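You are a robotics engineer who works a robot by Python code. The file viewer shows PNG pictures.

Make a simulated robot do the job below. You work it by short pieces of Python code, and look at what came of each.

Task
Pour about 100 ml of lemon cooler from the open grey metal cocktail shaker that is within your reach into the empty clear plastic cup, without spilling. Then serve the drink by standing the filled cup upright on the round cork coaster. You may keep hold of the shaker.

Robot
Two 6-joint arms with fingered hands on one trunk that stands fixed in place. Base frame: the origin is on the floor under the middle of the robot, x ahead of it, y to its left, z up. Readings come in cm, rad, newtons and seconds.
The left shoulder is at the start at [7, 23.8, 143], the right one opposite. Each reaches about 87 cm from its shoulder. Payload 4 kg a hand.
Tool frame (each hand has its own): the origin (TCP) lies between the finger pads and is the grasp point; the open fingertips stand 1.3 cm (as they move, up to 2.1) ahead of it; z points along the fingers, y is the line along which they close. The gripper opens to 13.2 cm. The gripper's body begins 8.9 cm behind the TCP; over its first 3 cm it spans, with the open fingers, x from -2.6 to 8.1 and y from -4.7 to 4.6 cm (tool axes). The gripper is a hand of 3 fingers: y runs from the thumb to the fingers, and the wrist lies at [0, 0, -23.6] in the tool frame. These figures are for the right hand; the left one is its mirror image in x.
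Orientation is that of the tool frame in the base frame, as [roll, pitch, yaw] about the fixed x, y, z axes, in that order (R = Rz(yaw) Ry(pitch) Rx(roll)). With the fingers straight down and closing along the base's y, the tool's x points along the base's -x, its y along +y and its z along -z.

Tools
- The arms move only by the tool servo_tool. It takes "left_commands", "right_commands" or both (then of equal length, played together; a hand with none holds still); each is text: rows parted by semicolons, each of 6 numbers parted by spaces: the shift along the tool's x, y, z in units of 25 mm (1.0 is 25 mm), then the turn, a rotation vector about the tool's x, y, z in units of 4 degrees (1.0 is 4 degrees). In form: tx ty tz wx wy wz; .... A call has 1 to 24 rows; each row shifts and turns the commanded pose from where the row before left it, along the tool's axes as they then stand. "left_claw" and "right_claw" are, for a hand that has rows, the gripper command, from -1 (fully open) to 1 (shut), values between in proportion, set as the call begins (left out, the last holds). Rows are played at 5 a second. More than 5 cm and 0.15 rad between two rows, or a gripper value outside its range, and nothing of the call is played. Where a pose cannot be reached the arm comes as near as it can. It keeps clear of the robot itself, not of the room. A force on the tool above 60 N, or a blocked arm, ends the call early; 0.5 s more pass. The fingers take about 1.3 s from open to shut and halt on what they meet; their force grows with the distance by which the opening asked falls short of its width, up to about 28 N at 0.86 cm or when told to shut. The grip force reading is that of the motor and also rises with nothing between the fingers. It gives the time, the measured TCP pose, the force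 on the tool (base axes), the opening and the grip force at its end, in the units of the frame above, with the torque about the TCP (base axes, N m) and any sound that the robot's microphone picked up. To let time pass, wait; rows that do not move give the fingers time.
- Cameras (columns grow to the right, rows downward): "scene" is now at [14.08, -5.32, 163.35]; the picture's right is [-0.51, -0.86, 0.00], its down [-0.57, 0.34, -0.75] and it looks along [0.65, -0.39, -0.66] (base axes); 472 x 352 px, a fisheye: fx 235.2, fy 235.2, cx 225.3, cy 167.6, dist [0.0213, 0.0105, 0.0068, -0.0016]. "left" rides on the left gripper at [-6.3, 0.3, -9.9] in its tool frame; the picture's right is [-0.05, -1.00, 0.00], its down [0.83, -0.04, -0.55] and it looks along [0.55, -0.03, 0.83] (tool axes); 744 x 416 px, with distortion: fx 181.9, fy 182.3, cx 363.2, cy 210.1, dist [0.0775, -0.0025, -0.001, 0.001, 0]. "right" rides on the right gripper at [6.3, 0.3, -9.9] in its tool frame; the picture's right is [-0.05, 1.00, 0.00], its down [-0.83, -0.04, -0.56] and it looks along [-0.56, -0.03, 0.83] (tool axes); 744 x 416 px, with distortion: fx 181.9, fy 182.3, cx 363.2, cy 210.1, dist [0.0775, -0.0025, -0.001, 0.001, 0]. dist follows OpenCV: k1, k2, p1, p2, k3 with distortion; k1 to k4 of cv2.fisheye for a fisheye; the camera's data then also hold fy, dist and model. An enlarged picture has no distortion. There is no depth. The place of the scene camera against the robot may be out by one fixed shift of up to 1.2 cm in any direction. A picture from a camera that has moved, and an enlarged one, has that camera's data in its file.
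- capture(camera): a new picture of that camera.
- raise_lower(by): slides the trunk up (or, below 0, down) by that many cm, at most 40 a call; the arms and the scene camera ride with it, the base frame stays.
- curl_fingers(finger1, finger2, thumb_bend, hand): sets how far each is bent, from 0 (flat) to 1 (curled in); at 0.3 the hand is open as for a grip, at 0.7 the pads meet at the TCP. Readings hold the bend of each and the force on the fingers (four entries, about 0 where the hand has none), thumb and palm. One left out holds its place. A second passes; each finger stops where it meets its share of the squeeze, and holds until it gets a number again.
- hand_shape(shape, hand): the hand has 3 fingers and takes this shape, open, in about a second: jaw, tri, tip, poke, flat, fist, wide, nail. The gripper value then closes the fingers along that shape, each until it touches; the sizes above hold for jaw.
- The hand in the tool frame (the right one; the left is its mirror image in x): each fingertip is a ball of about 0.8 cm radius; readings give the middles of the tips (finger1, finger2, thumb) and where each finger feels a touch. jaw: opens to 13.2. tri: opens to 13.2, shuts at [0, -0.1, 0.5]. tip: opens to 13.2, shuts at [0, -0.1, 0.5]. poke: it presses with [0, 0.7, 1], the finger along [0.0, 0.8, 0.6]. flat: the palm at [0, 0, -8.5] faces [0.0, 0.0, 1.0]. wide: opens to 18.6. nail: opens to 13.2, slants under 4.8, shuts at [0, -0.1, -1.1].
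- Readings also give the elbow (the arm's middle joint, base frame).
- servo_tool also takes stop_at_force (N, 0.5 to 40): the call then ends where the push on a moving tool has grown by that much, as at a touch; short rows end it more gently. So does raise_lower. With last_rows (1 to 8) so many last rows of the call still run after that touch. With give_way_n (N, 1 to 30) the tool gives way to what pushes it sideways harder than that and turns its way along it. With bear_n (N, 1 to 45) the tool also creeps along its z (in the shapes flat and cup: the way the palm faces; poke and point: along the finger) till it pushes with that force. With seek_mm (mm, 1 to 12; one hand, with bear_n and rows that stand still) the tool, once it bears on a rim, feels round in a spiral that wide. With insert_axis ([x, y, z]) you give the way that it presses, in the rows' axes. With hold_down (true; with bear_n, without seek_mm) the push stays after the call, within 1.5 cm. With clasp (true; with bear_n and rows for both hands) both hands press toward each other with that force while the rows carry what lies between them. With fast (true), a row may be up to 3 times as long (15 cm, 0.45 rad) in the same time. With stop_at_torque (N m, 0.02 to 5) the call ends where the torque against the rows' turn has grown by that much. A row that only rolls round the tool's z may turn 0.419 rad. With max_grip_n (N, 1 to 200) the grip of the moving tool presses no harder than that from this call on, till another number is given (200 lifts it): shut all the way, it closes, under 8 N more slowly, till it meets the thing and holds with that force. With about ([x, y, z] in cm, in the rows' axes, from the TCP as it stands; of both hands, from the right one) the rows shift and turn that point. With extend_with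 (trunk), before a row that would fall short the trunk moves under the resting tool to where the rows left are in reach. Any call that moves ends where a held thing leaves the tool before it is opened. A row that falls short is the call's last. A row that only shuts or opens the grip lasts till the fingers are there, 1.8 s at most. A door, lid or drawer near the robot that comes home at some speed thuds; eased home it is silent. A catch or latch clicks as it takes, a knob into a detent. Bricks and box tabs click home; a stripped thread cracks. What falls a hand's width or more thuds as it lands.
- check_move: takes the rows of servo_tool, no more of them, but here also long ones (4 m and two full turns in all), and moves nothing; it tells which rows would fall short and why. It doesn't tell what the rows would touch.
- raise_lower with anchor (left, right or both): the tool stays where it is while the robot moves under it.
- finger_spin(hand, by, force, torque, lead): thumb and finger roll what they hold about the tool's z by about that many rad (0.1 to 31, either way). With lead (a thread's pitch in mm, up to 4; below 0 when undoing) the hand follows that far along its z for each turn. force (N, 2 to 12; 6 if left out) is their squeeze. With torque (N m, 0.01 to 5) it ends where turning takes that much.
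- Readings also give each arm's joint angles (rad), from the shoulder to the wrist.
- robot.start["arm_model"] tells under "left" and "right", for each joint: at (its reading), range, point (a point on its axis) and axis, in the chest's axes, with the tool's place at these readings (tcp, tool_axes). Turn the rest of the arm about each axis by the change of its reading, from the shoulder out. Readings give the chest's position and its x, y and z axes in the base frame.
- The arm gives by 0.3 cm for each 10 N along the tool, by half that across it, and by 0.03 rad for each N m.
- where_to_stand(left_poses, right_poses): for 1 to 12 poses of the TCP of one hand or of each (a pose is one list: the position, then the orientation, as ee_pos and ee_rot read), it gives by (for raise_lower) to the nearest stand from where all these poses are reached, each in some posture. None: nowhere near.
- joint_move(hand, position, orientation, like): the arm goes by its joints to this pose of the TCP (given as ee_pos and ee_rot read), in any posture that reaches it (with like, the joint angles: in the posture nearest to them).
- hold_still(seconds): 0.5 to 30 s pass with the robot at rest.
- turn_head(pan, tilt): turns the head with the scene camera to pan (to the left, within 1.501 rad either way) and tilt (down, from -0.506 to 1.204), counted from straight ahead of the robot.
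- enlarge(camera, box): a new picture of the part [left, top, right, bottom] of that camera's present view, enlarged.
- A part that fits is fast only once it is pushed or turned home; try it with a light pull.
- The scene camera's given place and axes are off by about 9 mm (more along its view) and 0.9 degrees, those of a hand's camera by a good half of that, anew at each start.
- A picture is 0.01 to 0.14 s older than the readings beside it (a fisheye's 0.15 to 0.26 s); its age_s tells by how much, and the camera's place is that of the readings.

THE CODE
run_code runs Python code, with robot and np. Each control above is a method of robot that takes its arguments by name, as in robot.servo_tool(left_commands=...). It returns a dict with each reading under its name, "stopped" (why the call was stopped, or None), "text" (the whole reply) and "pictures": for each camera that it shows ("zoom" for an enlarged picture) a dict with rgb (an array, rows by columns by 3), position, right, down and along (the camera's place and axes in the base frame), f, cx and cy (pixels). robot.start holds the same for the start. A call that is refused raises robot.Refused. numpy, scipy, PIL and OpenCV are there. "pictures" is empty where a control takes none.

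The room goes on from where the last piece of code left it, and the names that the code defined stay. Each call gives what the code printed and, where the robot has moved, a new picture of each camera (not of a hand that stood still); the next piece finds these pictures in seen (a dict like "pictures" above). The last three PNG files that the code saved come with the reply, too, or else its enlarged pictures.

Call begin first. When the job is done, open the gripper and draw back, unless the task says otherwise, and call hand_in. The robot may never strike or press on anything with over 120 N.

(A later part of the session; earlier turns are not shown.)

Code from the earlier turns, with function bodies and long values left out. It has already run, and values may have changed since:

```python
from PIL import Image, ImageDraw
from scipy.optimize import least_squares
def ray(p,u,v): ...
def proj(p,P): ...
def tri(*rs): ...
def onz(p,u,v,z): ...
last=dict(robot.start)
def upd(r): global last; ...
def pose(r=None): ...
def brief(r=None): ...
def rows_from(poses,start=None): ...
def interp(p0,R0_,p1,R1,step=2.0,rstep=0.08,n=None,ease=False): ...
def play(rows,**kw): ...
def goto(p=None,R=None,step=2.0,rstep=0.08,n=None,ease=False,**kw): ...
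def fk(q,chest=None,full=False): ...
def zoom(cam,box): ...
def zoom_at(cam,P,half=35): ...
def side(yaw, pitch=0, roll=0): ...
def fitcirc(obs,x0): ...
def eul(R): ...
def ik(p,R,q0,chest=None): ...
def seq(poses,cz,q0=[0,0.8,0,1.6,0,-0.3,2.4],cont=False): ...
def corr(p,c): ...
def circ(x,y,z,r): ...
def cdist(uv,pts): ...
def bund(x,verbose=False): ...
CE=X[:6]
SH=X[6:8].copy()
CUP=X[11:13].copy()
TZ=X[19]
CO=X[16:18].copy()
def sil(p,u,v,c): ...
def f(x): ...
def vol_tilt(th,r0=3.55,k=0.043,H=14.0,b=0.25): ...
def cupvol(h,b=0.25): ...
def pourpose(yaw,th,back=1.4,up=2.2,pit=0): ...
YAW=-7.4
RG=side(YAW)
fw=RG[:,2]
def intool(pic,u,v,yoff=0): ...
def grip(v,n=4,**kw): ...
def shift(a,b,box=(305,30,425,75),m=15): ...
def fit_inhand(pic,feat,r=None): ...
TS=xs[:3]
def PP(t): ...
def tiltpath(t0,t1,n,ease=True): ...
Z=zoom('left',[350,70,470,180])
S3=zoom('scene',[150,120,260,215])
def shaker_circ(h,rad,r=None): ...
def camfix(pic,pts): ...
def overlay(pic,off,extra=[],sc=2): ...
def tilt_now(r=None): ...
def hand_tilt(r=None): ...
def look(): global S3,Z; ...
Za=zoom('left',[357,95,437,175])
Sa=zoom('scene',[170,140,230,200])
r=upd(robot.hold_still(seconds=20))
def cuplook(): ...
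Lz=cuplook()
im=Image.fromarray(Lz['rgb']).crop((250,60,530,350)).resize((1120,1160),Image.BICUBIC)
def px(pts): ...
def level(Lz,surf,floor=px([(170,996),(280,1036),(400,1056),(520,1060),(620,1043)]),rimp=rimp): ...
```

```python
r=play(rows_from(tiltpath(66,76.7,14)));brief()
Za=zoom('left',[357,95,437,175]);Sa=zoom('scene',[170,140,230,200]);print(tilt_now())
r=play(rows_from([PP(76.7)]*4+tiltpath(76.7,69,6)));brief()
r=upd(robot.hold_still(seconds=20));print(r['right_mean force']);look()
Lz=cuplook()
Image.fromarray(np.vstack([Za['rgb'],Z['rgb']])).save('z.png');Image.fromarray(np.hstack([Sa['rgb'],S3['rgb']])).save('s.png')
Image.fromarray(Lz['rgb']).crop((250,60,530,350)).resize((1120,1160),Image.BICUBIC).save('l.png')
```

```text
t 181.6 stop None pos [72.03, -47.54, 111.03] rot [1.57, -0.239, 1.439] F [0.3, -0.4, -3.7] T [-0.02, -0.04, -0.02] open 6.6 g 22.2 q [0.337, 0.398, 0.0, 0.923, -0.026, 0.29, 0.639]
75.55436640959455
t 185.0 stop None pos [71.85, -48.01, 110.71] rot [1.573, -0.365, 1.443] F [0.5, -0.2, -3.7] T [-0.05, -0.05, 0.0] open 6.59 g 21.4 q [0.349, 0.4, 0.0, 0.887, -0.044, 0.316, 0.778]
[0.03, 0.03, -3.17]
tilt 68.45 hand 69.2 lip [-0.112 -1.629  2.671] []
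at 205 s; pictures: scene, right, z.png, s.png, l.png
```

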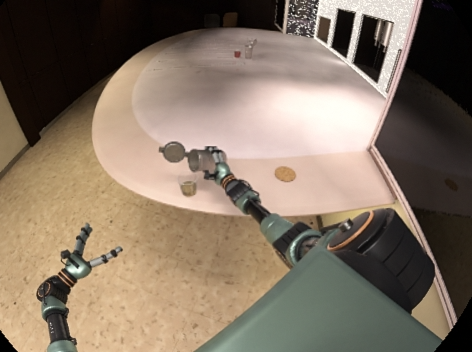

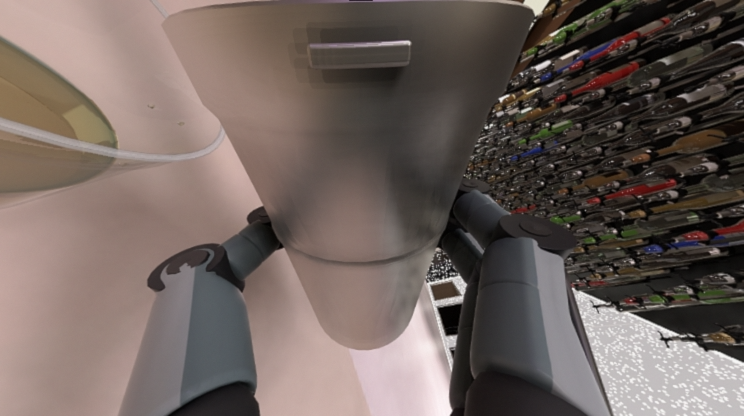

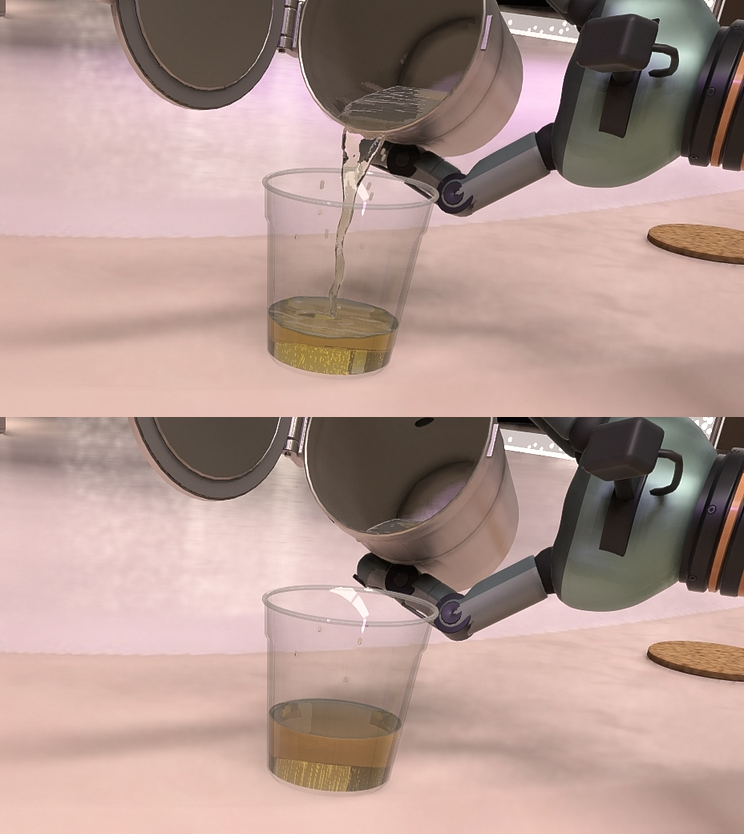

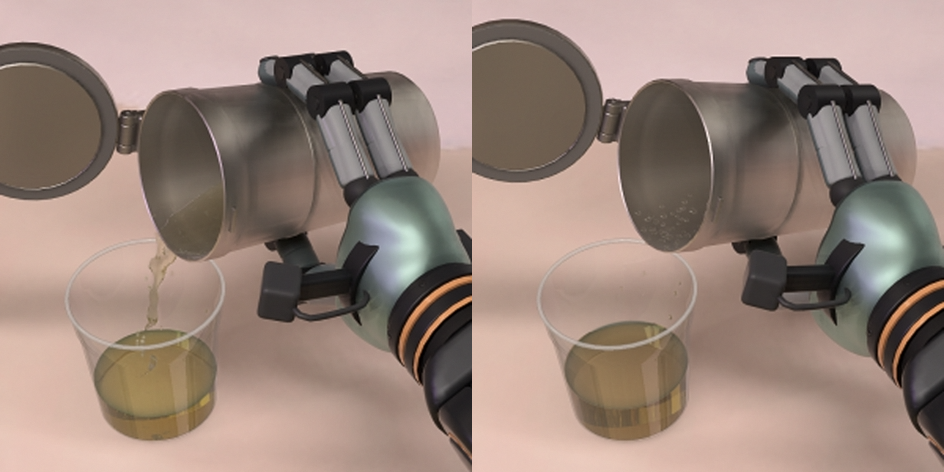

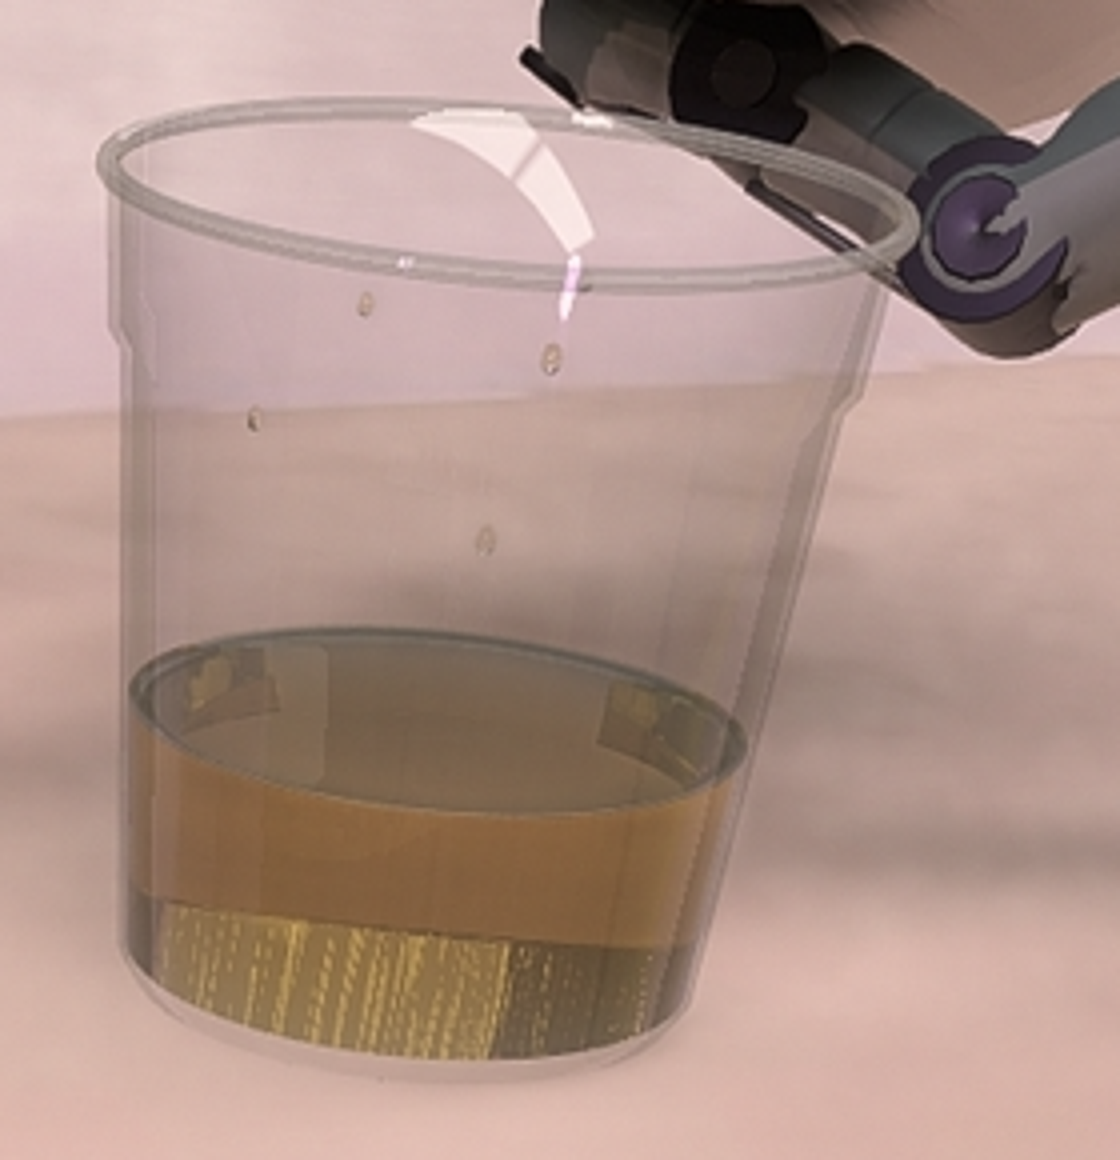

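```python
level(Lz,px([(128,690),(748,750),(350,626),(520,642),(300,791),(530,815),(200,645),(680,800)]))
r=upd(robot.hold_still(seconds=25));print(r['right_mean force'])
```

```text
off [-0.042 -8.673] surf [-2.427 17.801  4.619] [  4.1  -8.1 -18.4 -21.6  24.2  20.3  -8.9   8.3] floor [-1.203] [ 10.2  -1.3 -31.6 -61.6 -86.3] vol -1226.0375117848316
[-0.04, 0.02, -3.22]
at 230 s; pictures: scene
```

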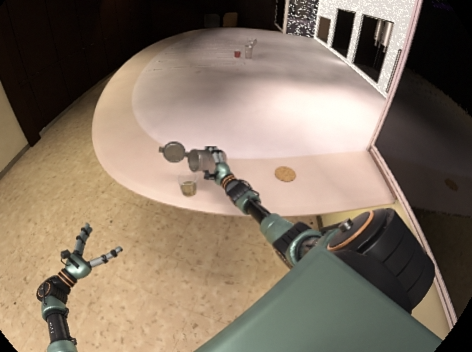

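```python
def level(Lz,surf,floor=px([(170,996),(280,1036),(400,1056),(520,1060),(620,1043)]),rimp=rimp,h0=3.1):
    off=camfix(Lz,rimp)
    s=least_squares(lambda x:cdist(proj(Lz,circ(CUP[0]+x[2],CUP[1],TZ+x[0],x[1]))+off,surf),[h0,3.3,0])
    fl=least_squares(lambda x:cdist(proj(Lz,circ(CUP[0]+s.x[2],CUP[1],TZ+x[0],3.09))+off,floor),[.3])
    h,r1=s.x[:2];b=fl.x[0];r0=r1-0.088*(h-b)
    print('off',off,'surf',s.x,s.fun.round(1),'floor',fl.x,fl.fun.round(1),'vol',np.pi*(h-b)*(r0*r0+r0*r1+r1*r1)/3)
level(Lz,px([(128,690),(748,750),(350,626),(520,642),(300,791),(530,815),(200,645),(680,800)]))
```

```text
off [-0.042 -8.673] surf [3.014 3.287 0.024] [-0.5 -0.3  0.1  0.6  0.4  0.7  0.6 -0. ] floor [0.363] [-0.6  0.2  0.4 -0.   0. ] vol 83.75404637404768
at 230 s; pictures: none, as the robot has not moved
```

```python
r=play(rows_from(tiltpath(69,77.0,12)));brief()
Za=zoom('left',[357,95,437,175]);Sa=zoom('scene',[170,140,230,200]);print(tilt_now())
r=play(rows_from([PP(77.0)]*4+tiltpath(77.0,69,6)));brief()
r=upd(robot.hold_still(seconds=25));print(r['right_mean force']);look()
Lz=cuplook()
Image.fromarray(np.vstack([Za['rgb'],Z['rgb']])).save('z.png');Image.fromarray(np.hstack([Sa['rgb'],S3['rgb']])).save('s.png')
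Image.fromarray(Lz['rgb']).crop((250,60,530,350)).resize((1120,1160),Image.BICUBIC).save('l.png')
```

```text
t 232.8 stop None pos [72.1, -47.56, 111.1] rot [1.572, -0.23, 1.443] F [-0.5, -0.4, -4.3] T [-0.01, -0.03, 0.0] open 6.59 g 21.8 q [0.34, 0.396, 0.0, 0.92, -0.037, 0.288, 0.637]
76.06684113393571
t 236.1 stop None pos [72.1, -47.79, 110.77] rot [1.573, -0.359, 1.443] F [1.0, 0.0, -3.1] T [-0.02, 0.01, 0.0] open 6.59 g 22.0 q [0.349, 0.396, 0.0, 0.892, -0.051, 0.309, 0.777]
[0.03, -0.05, -3.15]
tilt 68.67 hand 69.43 lip [ 0.101 -1.425  2.666] []
at 261 s; pictures: scene, z.png, s.png, l.png
```

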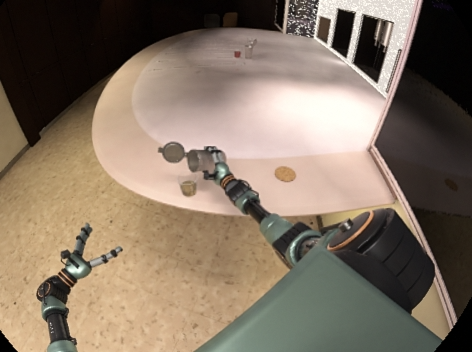

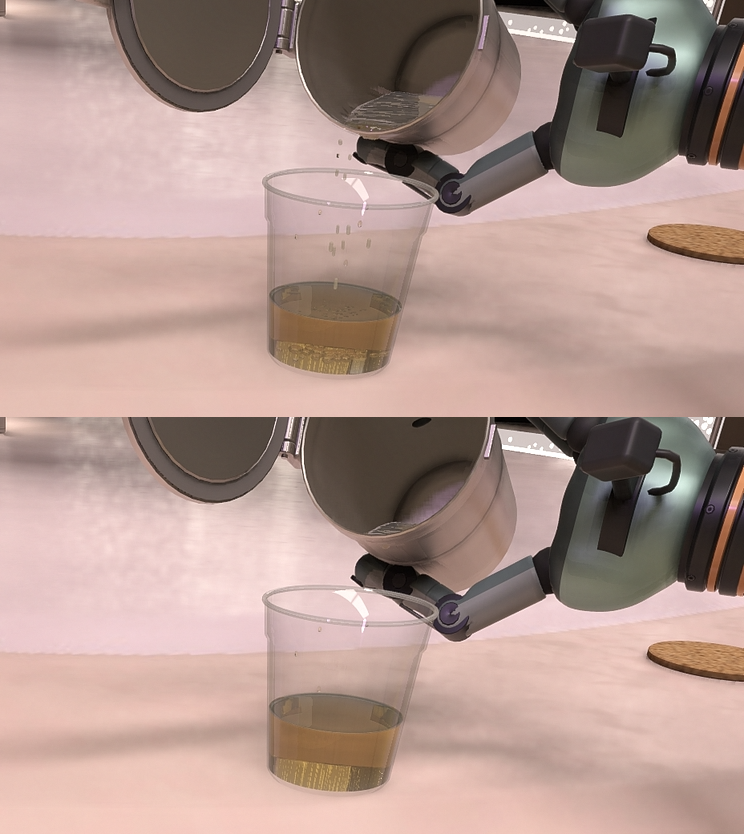

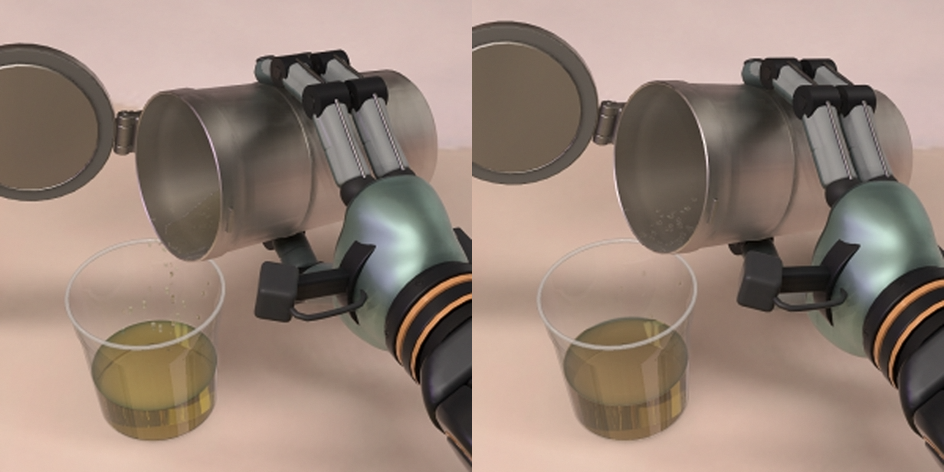

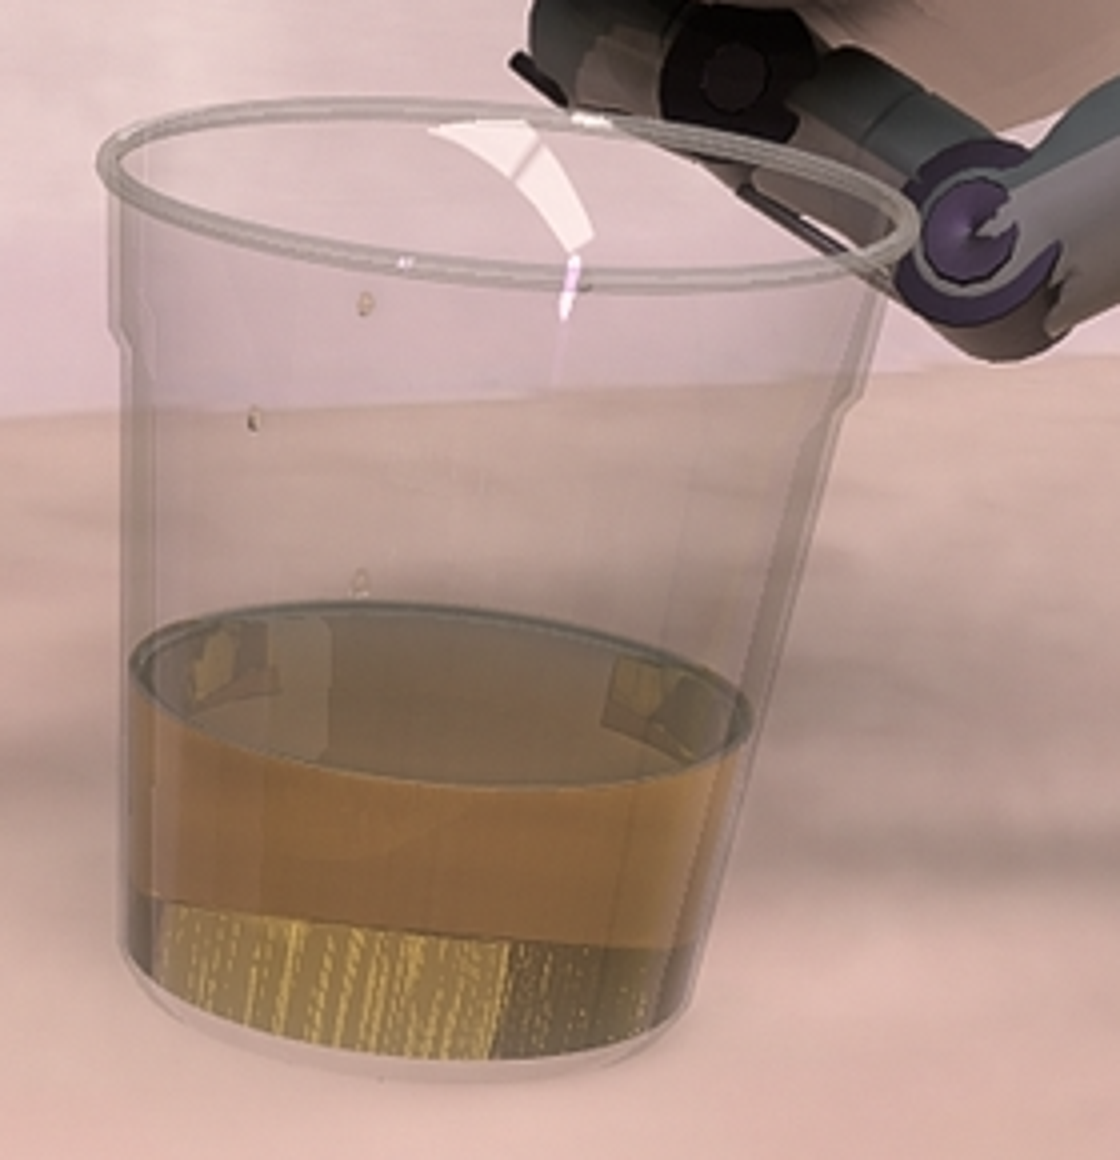

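```python
level(Lz,px([(128,663),(753,722),(350,599),(520,616),(300,764),(530,787),(200,619),(680,774)]),h0=3.3)
r=play(rows_from(tiltpath(69,77.3,12)));brief()
Za=zoom('left',[357,95,437,175]);Sa=zoom('scene',[170,140,230,200]);print(tilt_now())
r=play(rows_from([PP(77.3)]*4+tiltpath(77.3,69,6)));brief()
r=upd(robot.hold_still(seconds=25));print(r['right_mean force']);look()
Lz=cuplook()
Image.fromarray(np.vstack([Za['rgb'],Z['rgb']])).save('z.png');Image.fromarray(np.hstack([Sa['rgb'],S3['rgb']])).save('s.png')
Image.fromarray(Lz['rgb']).crop((250,60,530,350)).resize((1120,1160),Image.BICUBIC).save('l.png')
```

```text
off [-0.023 -8.843] surf [3.297 3.304 0.036] [-0.5 -0.3 -0.1  0.7  0.2  0.8  0.6 -0. ] floor [0.36] [-0.5  0.2  0.4 -0.1 -0.1] vol 93.0457144541882
t 264.0 stop None pos [71.87, -47.55, 111.12] rot [1.567, -0.228, 1.442] F [-0.8, -0.7, -2.5] T [-0.05, 0.0, 0.02] open 6.59 g 21.4 q [0.337, 0.396, 0.0, 0.923, -0.01, 0.295, 0.611]
76.18889727445641
t 267.3 stop None pos [72.04, -47.83, 110.59] rot [1.57, -0.362, 1.442] F [-0.5, -0.3, -2.3] T [-0.03, -0.02, -0.03] open 6.59 g 21.7 q [0.353, 0.394, 0.0, 0.88, -0.037, 0.319, 0.764]
[-0.06, -0.01, -3.03]
tilt 68.51 hand 69.26 lip [ 0.009 -1.431  2.529] []
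at 293 s; pictures: scene, z.png, s.png, l.png
```

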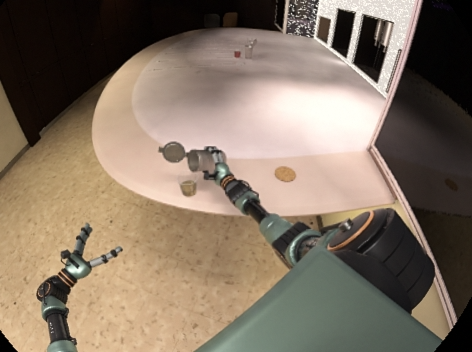

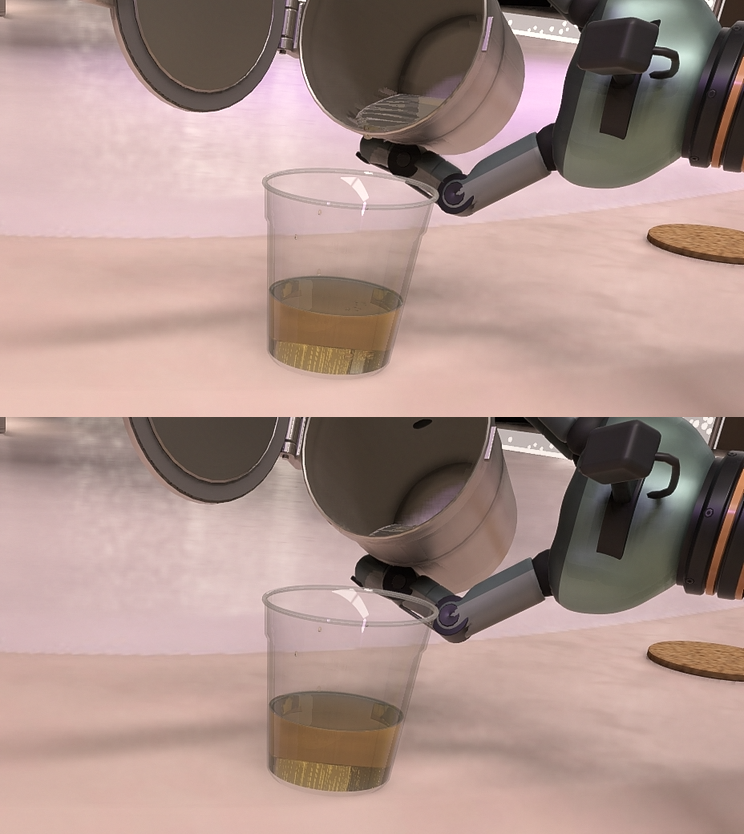

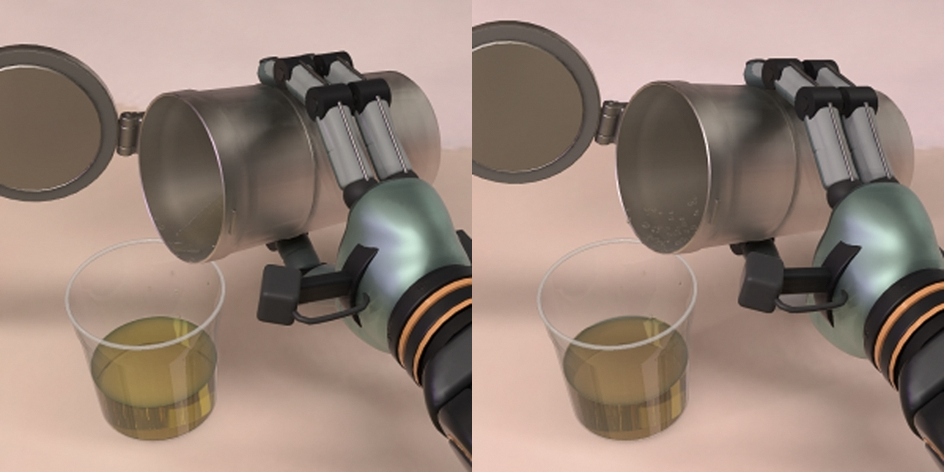

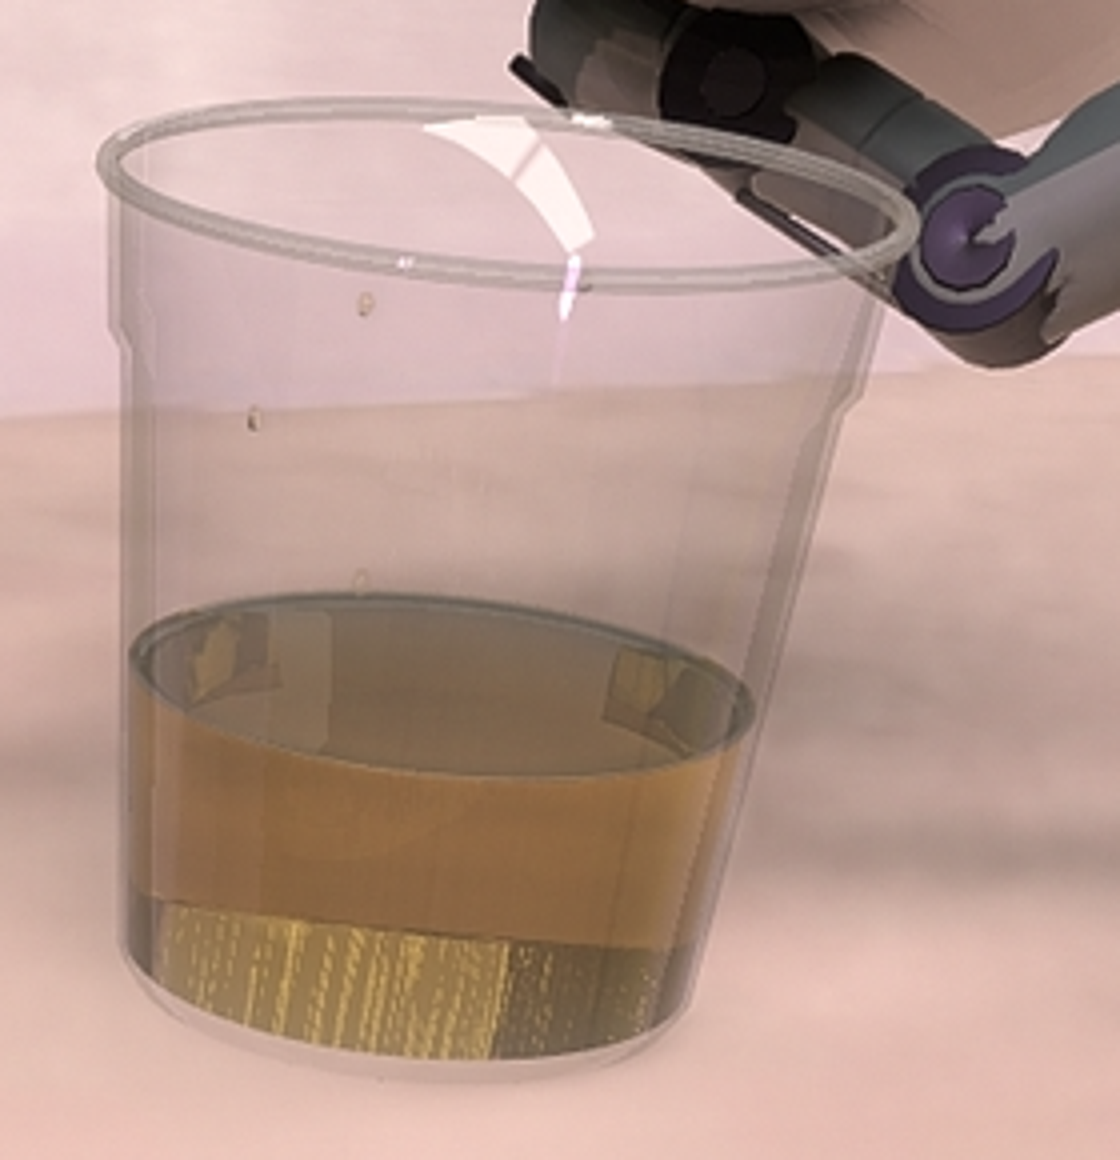

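```python
level(Lz,px([(128,654),(755,713),(350,591),(520,607),(300,755),(530,779),(200,611),(680,765)]),h0=3.4)
r=play(rows_from(tiltpath(69,0,24)));brief()
r=upd(robot.hold_still(seconds=30));print(r['right_mean force'])
tgt=np.r_[SH,0]-RG@TS;tgt[2]=110.4
r=goto(tgt,RG,step=1,ease=True)
tgt[2]=106.3
r=goto(tgt,RG,step=0.7,ease=True)
Z=zoom('left',[400,60,520,175])
```

```text
off [-0.023 -8.843] surf [3.388 3.31  0.038] [-0.5 -0.4 -0.1  0.6  0.2  0.7  0.7  0.2] floor [0.36] [-0.5  0.2  0.4 -0.1 -0.1] vol 96.05951653575858
t 297.6 stop None pos [71.56, -50.13, 110.33] rot [-2.115, -1.567, -1.158] F [0.9, 0.0, -3.5] T [-0.01, -0.04, -0.03] open 6.58 g 21.9 q [0.372, 0.428, 0.0, 0.819, -0.084, 0.363, 2.049]
[-0.03, -0.03, -3.11]
t 331.3 stop None pos [61.1, -51.23, 110.46] rot [-2.001, -1.568, -1.271] F [0.2, -1.1, -3.3] T [0.03, -0.02, -0.01] open 6.58 g 22.2 q [-0.051, 0.583, 0.0, 1.274, 0.483, 0.3, 1.695]
t 333.4 stop None pos [60.82, -51.32, 106.32] rot [-2.226, -1.568, -1.046] F [-0.2, -0.1, -3.1] T [0.02, -0.01, 0.0] open 6.58 g 22.1 q [0.021, 0.513, 0.0, 1.077, 0.257, 0.426, 1.852]
at 333 s; pictures: scene, right, 135_zoom.png
```

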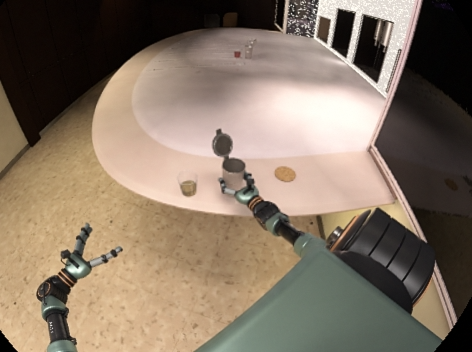

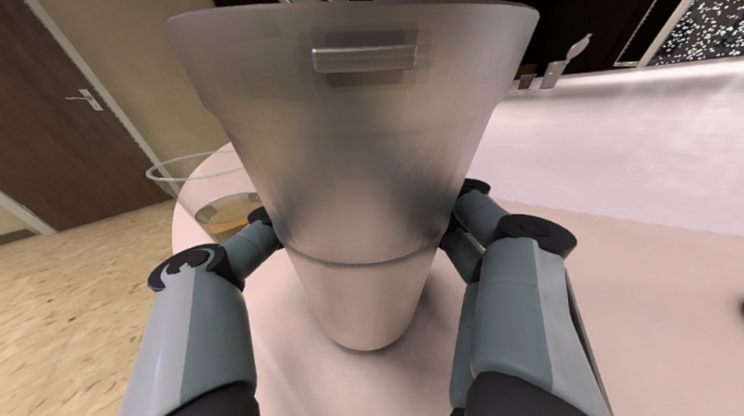

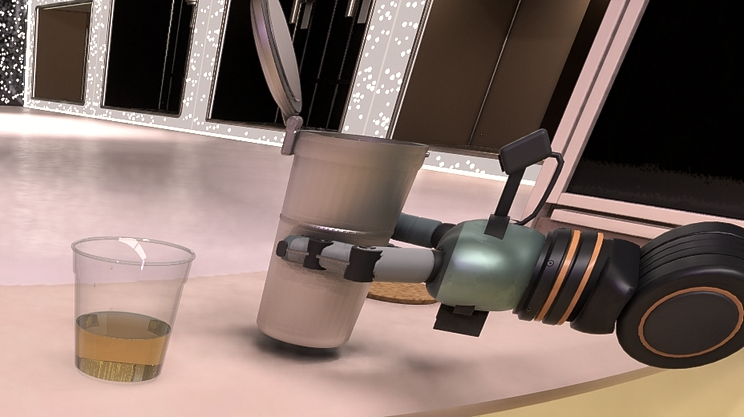

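```python
Rd=side(YAW,1.5,-0.5)
tgt=np.r_[SH,0]-Rd@TS;tgt[2]=105.9
r=goto(tgt,Rd,n=5)
tgt[2]=104.5
r=goto(tgt,Rd,n=14,stop_at_force=3)
r=upd(robot.hold_still(seconds=2));print(r['right_mean force']);brief()
```

```text
t 334.9 stop None pos [61.26, -51.15, 106.06] rot [2.681, -1.545, 0.33] F [-0.1, 0.0, -3.4] T [-0.02, 0.01, 0.04] open 6.58 g 22.1 q [0.026, 0.513, 0.0, 1.079, 0.236, 0.393, 1.857]
STOPPED stopped in row 11 (right hand): the force on the tool changed by as much as was asked; the commanded pose now lies on the row's line, as far along as the tool got
t 337.6 stop stopped in row 11 (right hand): the force on the tool changed by as much as was asked; the commanded pose now lies on the row's line, as far along as the tool got pos [61.14, -51.48, 105.25] rot [2.77, -1.54, 0.248] F [-0.6, -0.1, -0.3] T [0.01, 0.02, -0.03] open 6.59 g 22.0 q [0.047, 0.504, 0.0, 1.025, 0.176, 0.429, 1.908]
[0.57, 0.18, -0.53]
t 339.6 stop None pos [61.14, -51.48, 105.25] rot [2.77, -1.541, 0.25] F [0.1, -0.1, -0.6] T [0.09, 0.02, -0.04] open 6.59 g 21.9 q [0.047, 0.504, 0.0, 1.025, 0.175, 0.429, 1.908]
at 340 s; pictures: scene, right, left
```

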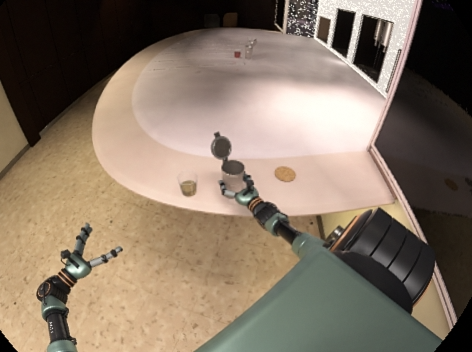

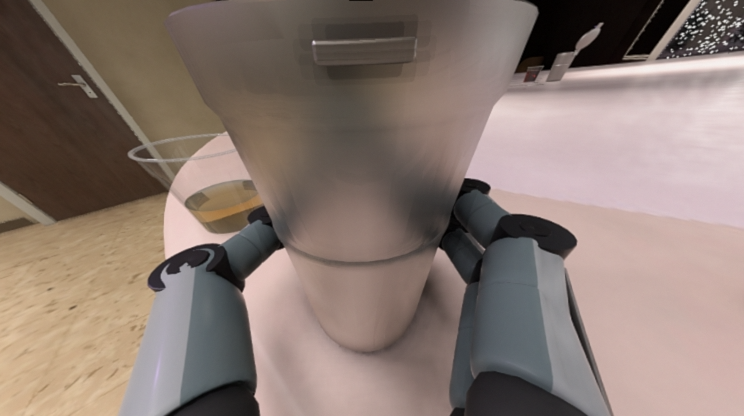

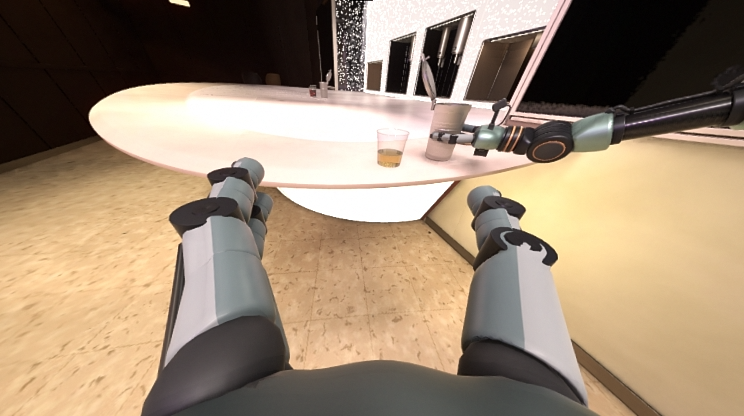

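```python
r=grip(1,n=4,max_grip_n=4)
r=grip(-0.35,n=5)
r=grip(-1,n=5)
p,R=pose()
r=goto(p-15*fw+[0,0,1.5],RG,step=1.2,stop_at_force=5)
Z=zoom('left',[365,45,495,175])
```

```text
t 340.9 stop None pos [61.03, -51.45, 105.13] rot [2.747, -1.542, 0.271] F [-0.7, -1.4, -2.2] T [0.04, -0.02, -0.03] open 6.85 g 3.5 q [0.045, 0.506, 0.0, 1.026, 0.176, 0.431, 1.908]
{'right_mean force': [0.29, -0.28, -0.96], 'right_bend': [0.49, 0.5, 0.49], 'right_finger forces': [3.1, 4.2, 0.0, 0.0, 6.3, 0.1], 'right_fingertips': [[1.24, 4.3, 0.47], [-1.15, 4.27, 0.53], [-0.04, -4.32, 0.39]], 'right_touch': [[1.12, 3.7, 0.32], [-1.16, 3.6, 0.34], [0.01, -3.9, -1.71]]}
t 343.0 stop None pos [61.03, -51.42, 105.17] rot [2.714, -1.541, 0.306] F [0.2, 1.0, 0.5] T [-0.02, -0.02, -0.02] open 8.73 g 0.1 q [0.045, 0.504, 0.0, 1.026, 0.176, 0.431, 1.906]
{'right_mean force': [-0.03, -0.07, 0.0], 'right_bend': [0.43, 0.43, 0.44], 'right_finger forces': [0.1, 0.1, 0.0, 0.0, 0.0, 0.0], 'right_fingertips': [[1.19, 5.15, 0.56], [-1.31, 5.2, 0.55], [-0.07, -5.28, 0.4]]}
t 344.8 stop None pos [61.03, -51.42, 105.17] rot [2.713, -1.541, 0.304] F [0.3, 0.0, -0.8] T [0.02, 0.02, 0.03] open 13.18 g 0.1 q [0.045, 0.504, 0.0, 1.026, 0.176, 0.431, 1.906]
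{'right_mean force': [0.09, 0.02, -0.05], 'right_bend': [0.3, 0.3, 0.3], 'right_finger forces': [0.1, 0.0, 0.1, 0.1, 0.0, 0.0], 'right_fingertips': [[1.27, 7.34, 0.6], [-1.24, 7.41, 0.53], [0.02, -7.53, 0.49]]}
t 351.9 stop None pos [46.15, -49.52, 106.59] rot [-2.484, -1.568, -0.789] F [-0.1, -0.3, -1.0] T [0.02, -0.03, 0.02] open 13.18 g 0.0 q [-0.508, 0.654, 0.0, 1.504, 0.834, 0.565, 1.44]
at 352 s; pictures: scene, right, left, 145_zoom.png
```

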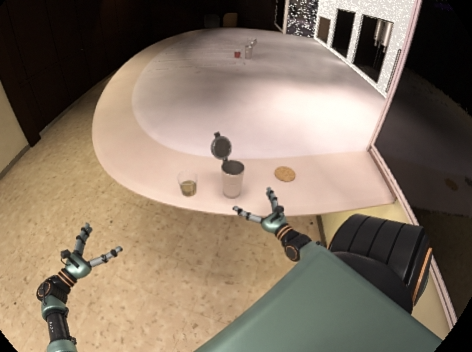

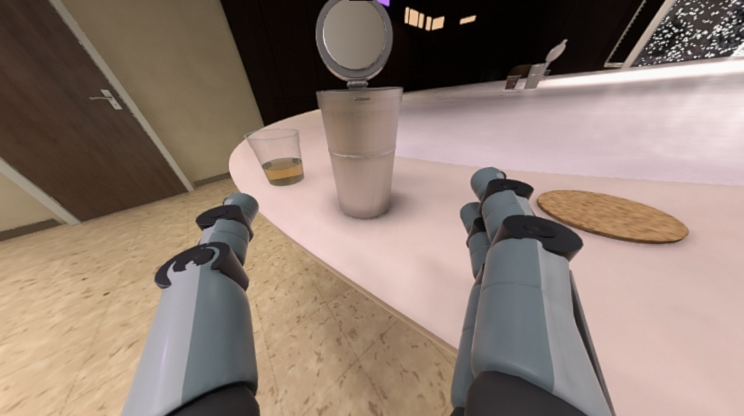

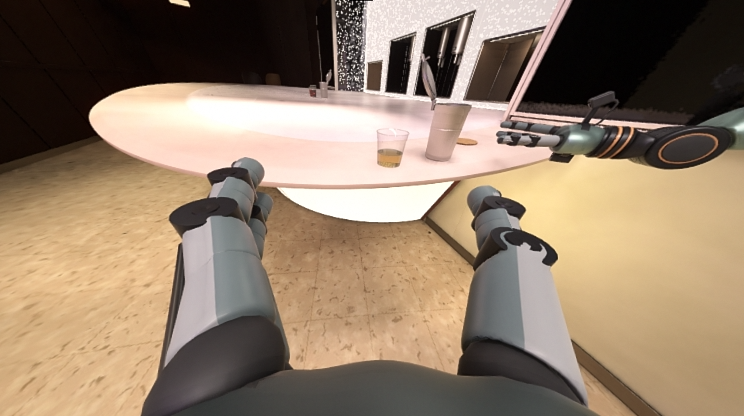

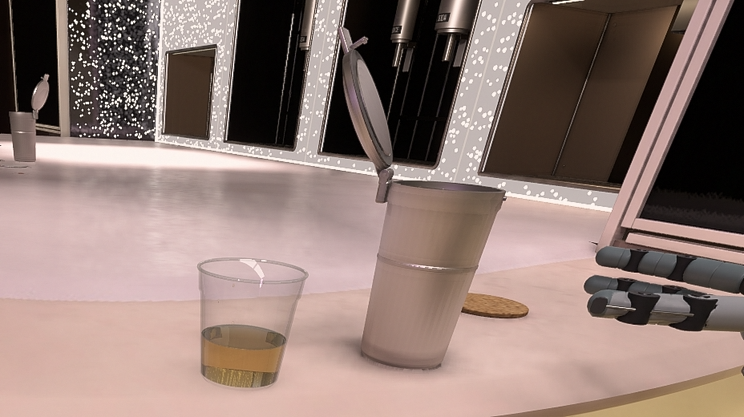

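```python
CH=5.3;CD=-0.3
def cp(x,y,z,yaw,pit):
    R=side(yaw,pit);return np.array([x,y,z])-CD*R[:,2],R
for pit in (6,12,20):
    print('pitch',pit)
    f2=side(-22)[:2,2]
    seq([('pre',*cp(*(CUP-14*f2),TZ+CH+1.5,-22,pit)),('grasp',*cp(*CUP,TZ+CH,-22,pit)),('lift',*cp(*CUP,TZ+CH+4,-22,pit)),('b1',*cp(57,-35,108,-22,pit)),('b2',*cp(47,-39,108,-25,pit)),('b3',*cp(44,-51,108,-30,pit)),('b4',*cp(45,-65,108,-38,pit)),('over',*cp(*CO,108,-45,pit)),('place',*cp(*CO,104.3,-45,pit)),('ret',*cp(CO[0]-10,CO[1]+10,107,-45,pit))],149.2,q0=last['right_joint angles'],cont=True)
```

```text
pitch 6
   pre      [-0.121  0.003  1.49   1.354  0.391  0.279] err 0.0 elbow [  6.086 -23.799 117.049] 
   grasp    [0.363 0.097 0.834 0.995 0.404 0.748] err 0.0 elbow [ 21.125 -26.801 120.465] 
   lift     [0.296 0.108 1.067 1.406 0.342 0.321] err 0.0 elbow [ 19.147 -27.144 119.613] 
   b1       [-0.17   0.078  1.619  1.626  0.386  0.066] err 0.0 elbow [  4.539 -26.188 117.225] 
   b2       [-0.461  0.206  1.83   1.593  0.494  0.243] err 0.0 elbow [ -4.282 -30.247 119.793] 
   b3       [-0.543  0.571  1.76   1.762  0.672  0.489] err 0.0 elbow [ -4.397 -41.017 124.585] 
   b4       [-0.429  0.784  1.469  1.88   0.677  0.693] err 0.0 elbow [  0.276 -46.348 127.34 ] 
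   over     [0.132 0.726 0.789 1.453 0.411 1.   ] err 0.0 elbow [ 13.105 -44.979 125.838] 
   place    [0.331 0.648 0.424 0.892 0.486 1.457] err 0.0 elbow [ 18.126 -43.051 126.015] 
   ret      [-0.444  0.776  1.439  1.942  0.768  0.682] err 0.0 elbow [ -0.123 -46.159 127.272] 
pitch 12
   pre      [-0.13   0.007  1.577  1.829  0.388 -0.187] err 0.0 elbow [  5.806 -23.937 117.059] 
   grasp    [0.333 0.105 0.962 1.512 0.319 0.239] err 0.0 elbow [ 20.226 -27.058 120.069] 
   lift     [ 0.286  0.116  1.16   1.962  0.343 -0.223] err 0.0 elbow [ 18.829 -27.42  119.518] 
   b1       [-0.172  0.088  1.698  2.074  0.424 -0.365] err 0.0 elbow [  4.465 -26.535 117.26 ] 
   b2       [-0.471  0.234  1.912  1.963  0.512 -0.091] err 0.0 elbow [ -4.479 -31.143 120.082] 
   b3       [-0.572  0.642  1.841  2.037  0.68   0.298] err 0.0 elbow [ -4.392 -42.896 126.015] 
   b4       [-0.476  0.866  1.548  2.14   0.663  0.536] err 0.0 elbow [  0.143 -48.13  129.392] 
   over     [0.078 0.775 0.905 1.913 0.337 0.6  ] err 0.0 elbow [ 11.753 -46.135 126.616] 
   place    [0.21  0.695 0.656 1.353 0.322 1.066] err 0.0 elbow [ 15.053 -44.237 125.765] 
   ret      [-0.495  0.858  1.521  2.18   0.756  0.552] err 0.0 elbow [ -0.325 -47.965 129.358] 
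pitch 20
   pre      [-0.121  0.018  1.668  2.326  0.498 -0.664] err 0.0 elbow [  6.104 -24.293 117.054] 
   grasp    [ 0.326  0.118  1.074  2.241  0.364 -0.473] err 0.0 elbow [ 20.016 -27.465 120.024] 
   lift     [ 0.297  0.13   1.242  2.481  0.463 -0.721] err 0.0 elbow [ 19.149 -27.852 119.704] 
   b1       [-0.155  0.108  1.78   2.484  0.566 -0.744] err 0.0 elbow [  5.016 -27.171 117.283] 
   b2       [-0.464  0.283  2.003  2.374  0.619 -0.438] err 0.0 elbow [ -4.114 -32.654 120.366] 
   b3       [-0.597  0.755  1.928  2.38   0.734  0.099] err 0.0 elbow [ -3.661 -45.666 128.227] 
   b4       [-0.528  0.989  1.627  2.474  0.667  0.365] err 0.0 elbow [  0.707 -50.495 132.5  ] 
   over     [ 0.047  0.837  0.999  2.591  0.328 -0.004] err 0.0 elbow [ 10.991 -47.507 127.908] 
   place    [0.15  0.753 0.805 2.205 0.233 0.281] err 0.0 elbow [ 13.449 -45.618 126.53 ] 
   ret      [-0.555  0.984  1.603  2.487  0.756  0.42 ] err 0.0 elbow [  0.188 -50.41  132.568]
at 352 s; pictures: none, as the robot has not moved
```

```python
CD=-0.5;CY=-17;CPIT=10
f2=side(CY)[:2,2]
r=goto([46,-37,107.5],side(-12,6),step=1.5,right_claw=-0.8)
r=goto(*cp(*(CUP-10*f2),TZ+CH+1.5,CY,CPIT),step=1.2,stop_at_force=5)
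pc=robot.capture(camera='right')['pictures']['right']
im=Image.fromarray(pc['rgb']).resize((1488,832),Image.BICUBIC);d=ImageDraw.Draw(im)
for C in (circ(*CUP,106.88,4.2),circ(*CUP,TZ,3.08)): d.line([tuple(x) for x in (proj(corr(pc,CE),C)+.5)*2],fill='lime')
im.save('o.png')
```

```text
t 354.6 stop None pos [46.06, -36.95, 107.45] rot [3.06, -1.471, -0.124] F [-0.1, -0.3, 0.0] T [0.0, 0.02, -0.02] open 11.73 g 0.1 q [-0.553, 0.319, 0.0, 1.843, 1.295, 0.347, 0.609]
t 361.4 stop None pos [61.7, -34.92, 105.19] rot [-3.096, -1.399, -0.341] F [-0.4, 0.1, -0.5] T [0.0, -0.01, -0.01] open 11.73 g 0.1 q [-0.045, 0.113, 0.0, 1.457, 1.754, 0.279, -0.014]
at 361 s; pictures: scene, right, o.png
```

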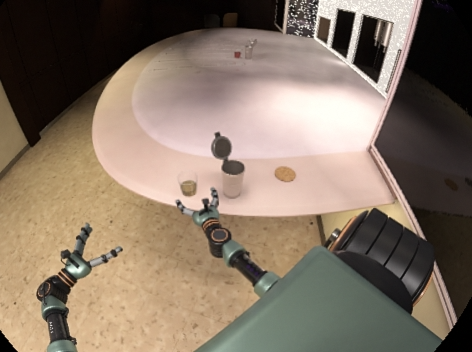

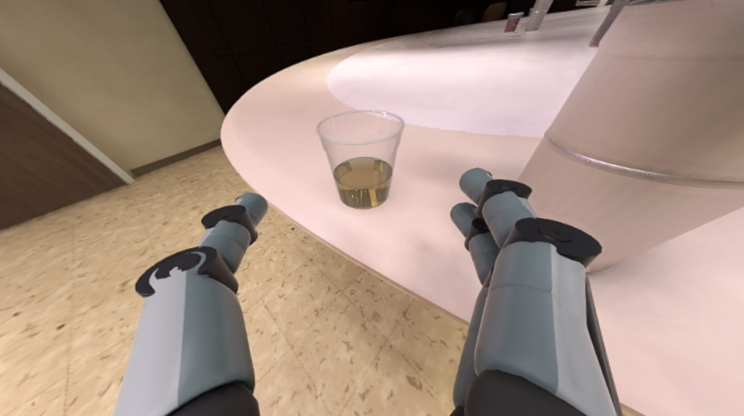

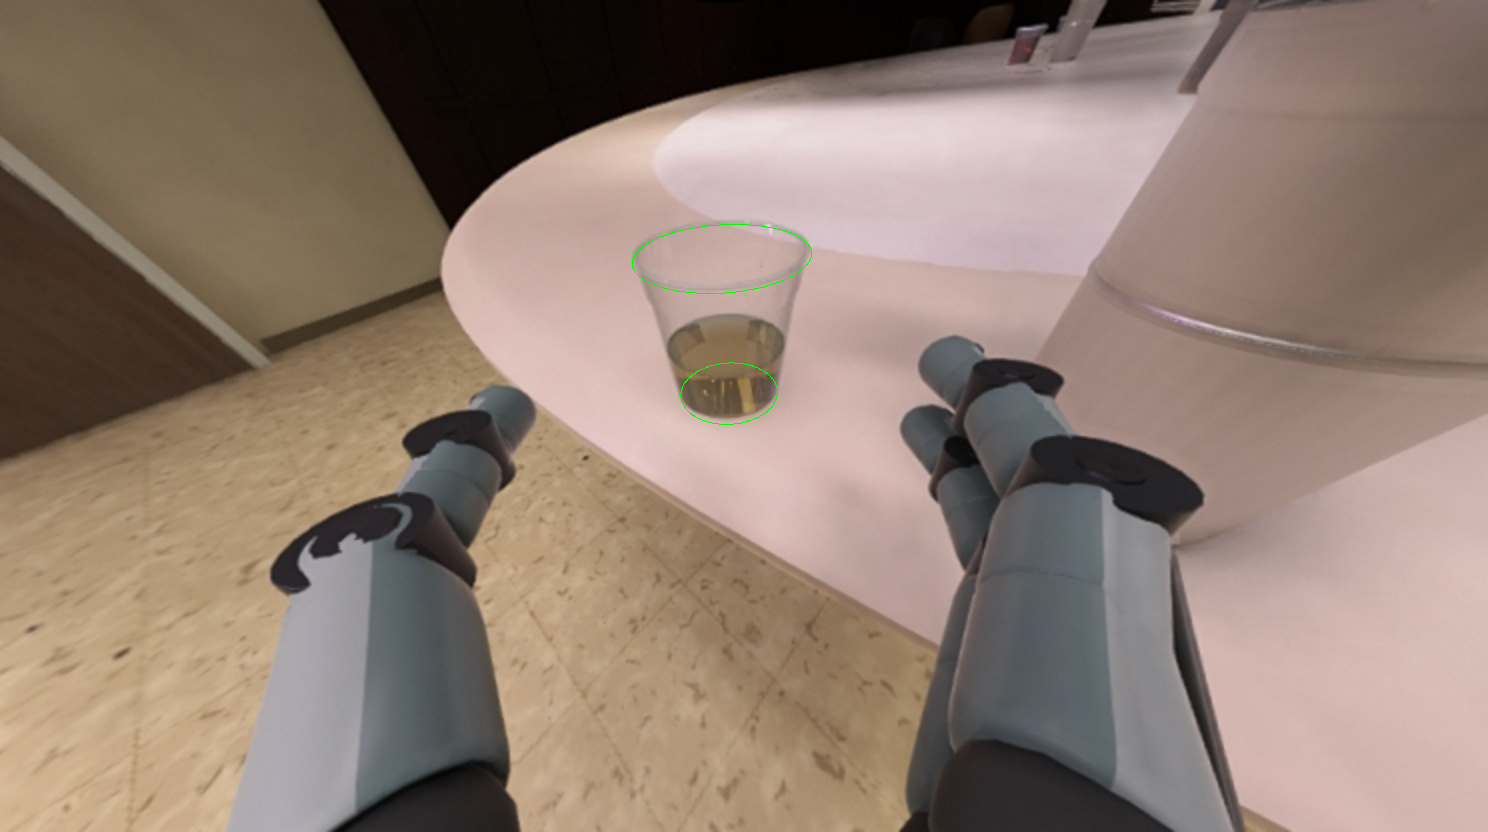

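```python
CH=5.1
PC,RC=cp(*CUP,TZ+CH,CY,CPIT)
r=goto(PC,RC,step=0.7,stop_at_force=4)
r=goto(PC,RC,n=2)
Z=zoom('left',[370,100,490,185])
p,R=pose();print('cup in tool',R.T@(np.r_[CUP,TZ+CH]-p))
```

```text
t 366.1 stop None pos [71.25, -37.97, 103.43] rot [-3.138, -1.393, -0.301] F [-0.2, 0.6, -0.2] T [0.0, 0.0, 0.0] open 11.73 g 0.0 q [0.316, 0.141, 0.0, 0.948, 1.183, 0.241, 0.578]
t 367.5 stop None pos [71.6, -38.0, 103.73] rot [3.138, -1.395, -0.294] F [-0.4, -0.7, 0.0] T [0.0, -0.01, 0.01] open 11.73 g 0.1 q [0.321, 0.14, 0.0, 0.948, 1.203, 0.239, 0.557]
cup in tool [-0.221 -0.019 -0.735]
at 368 s; pictures: scene, right, left, 153_zoom.png
```

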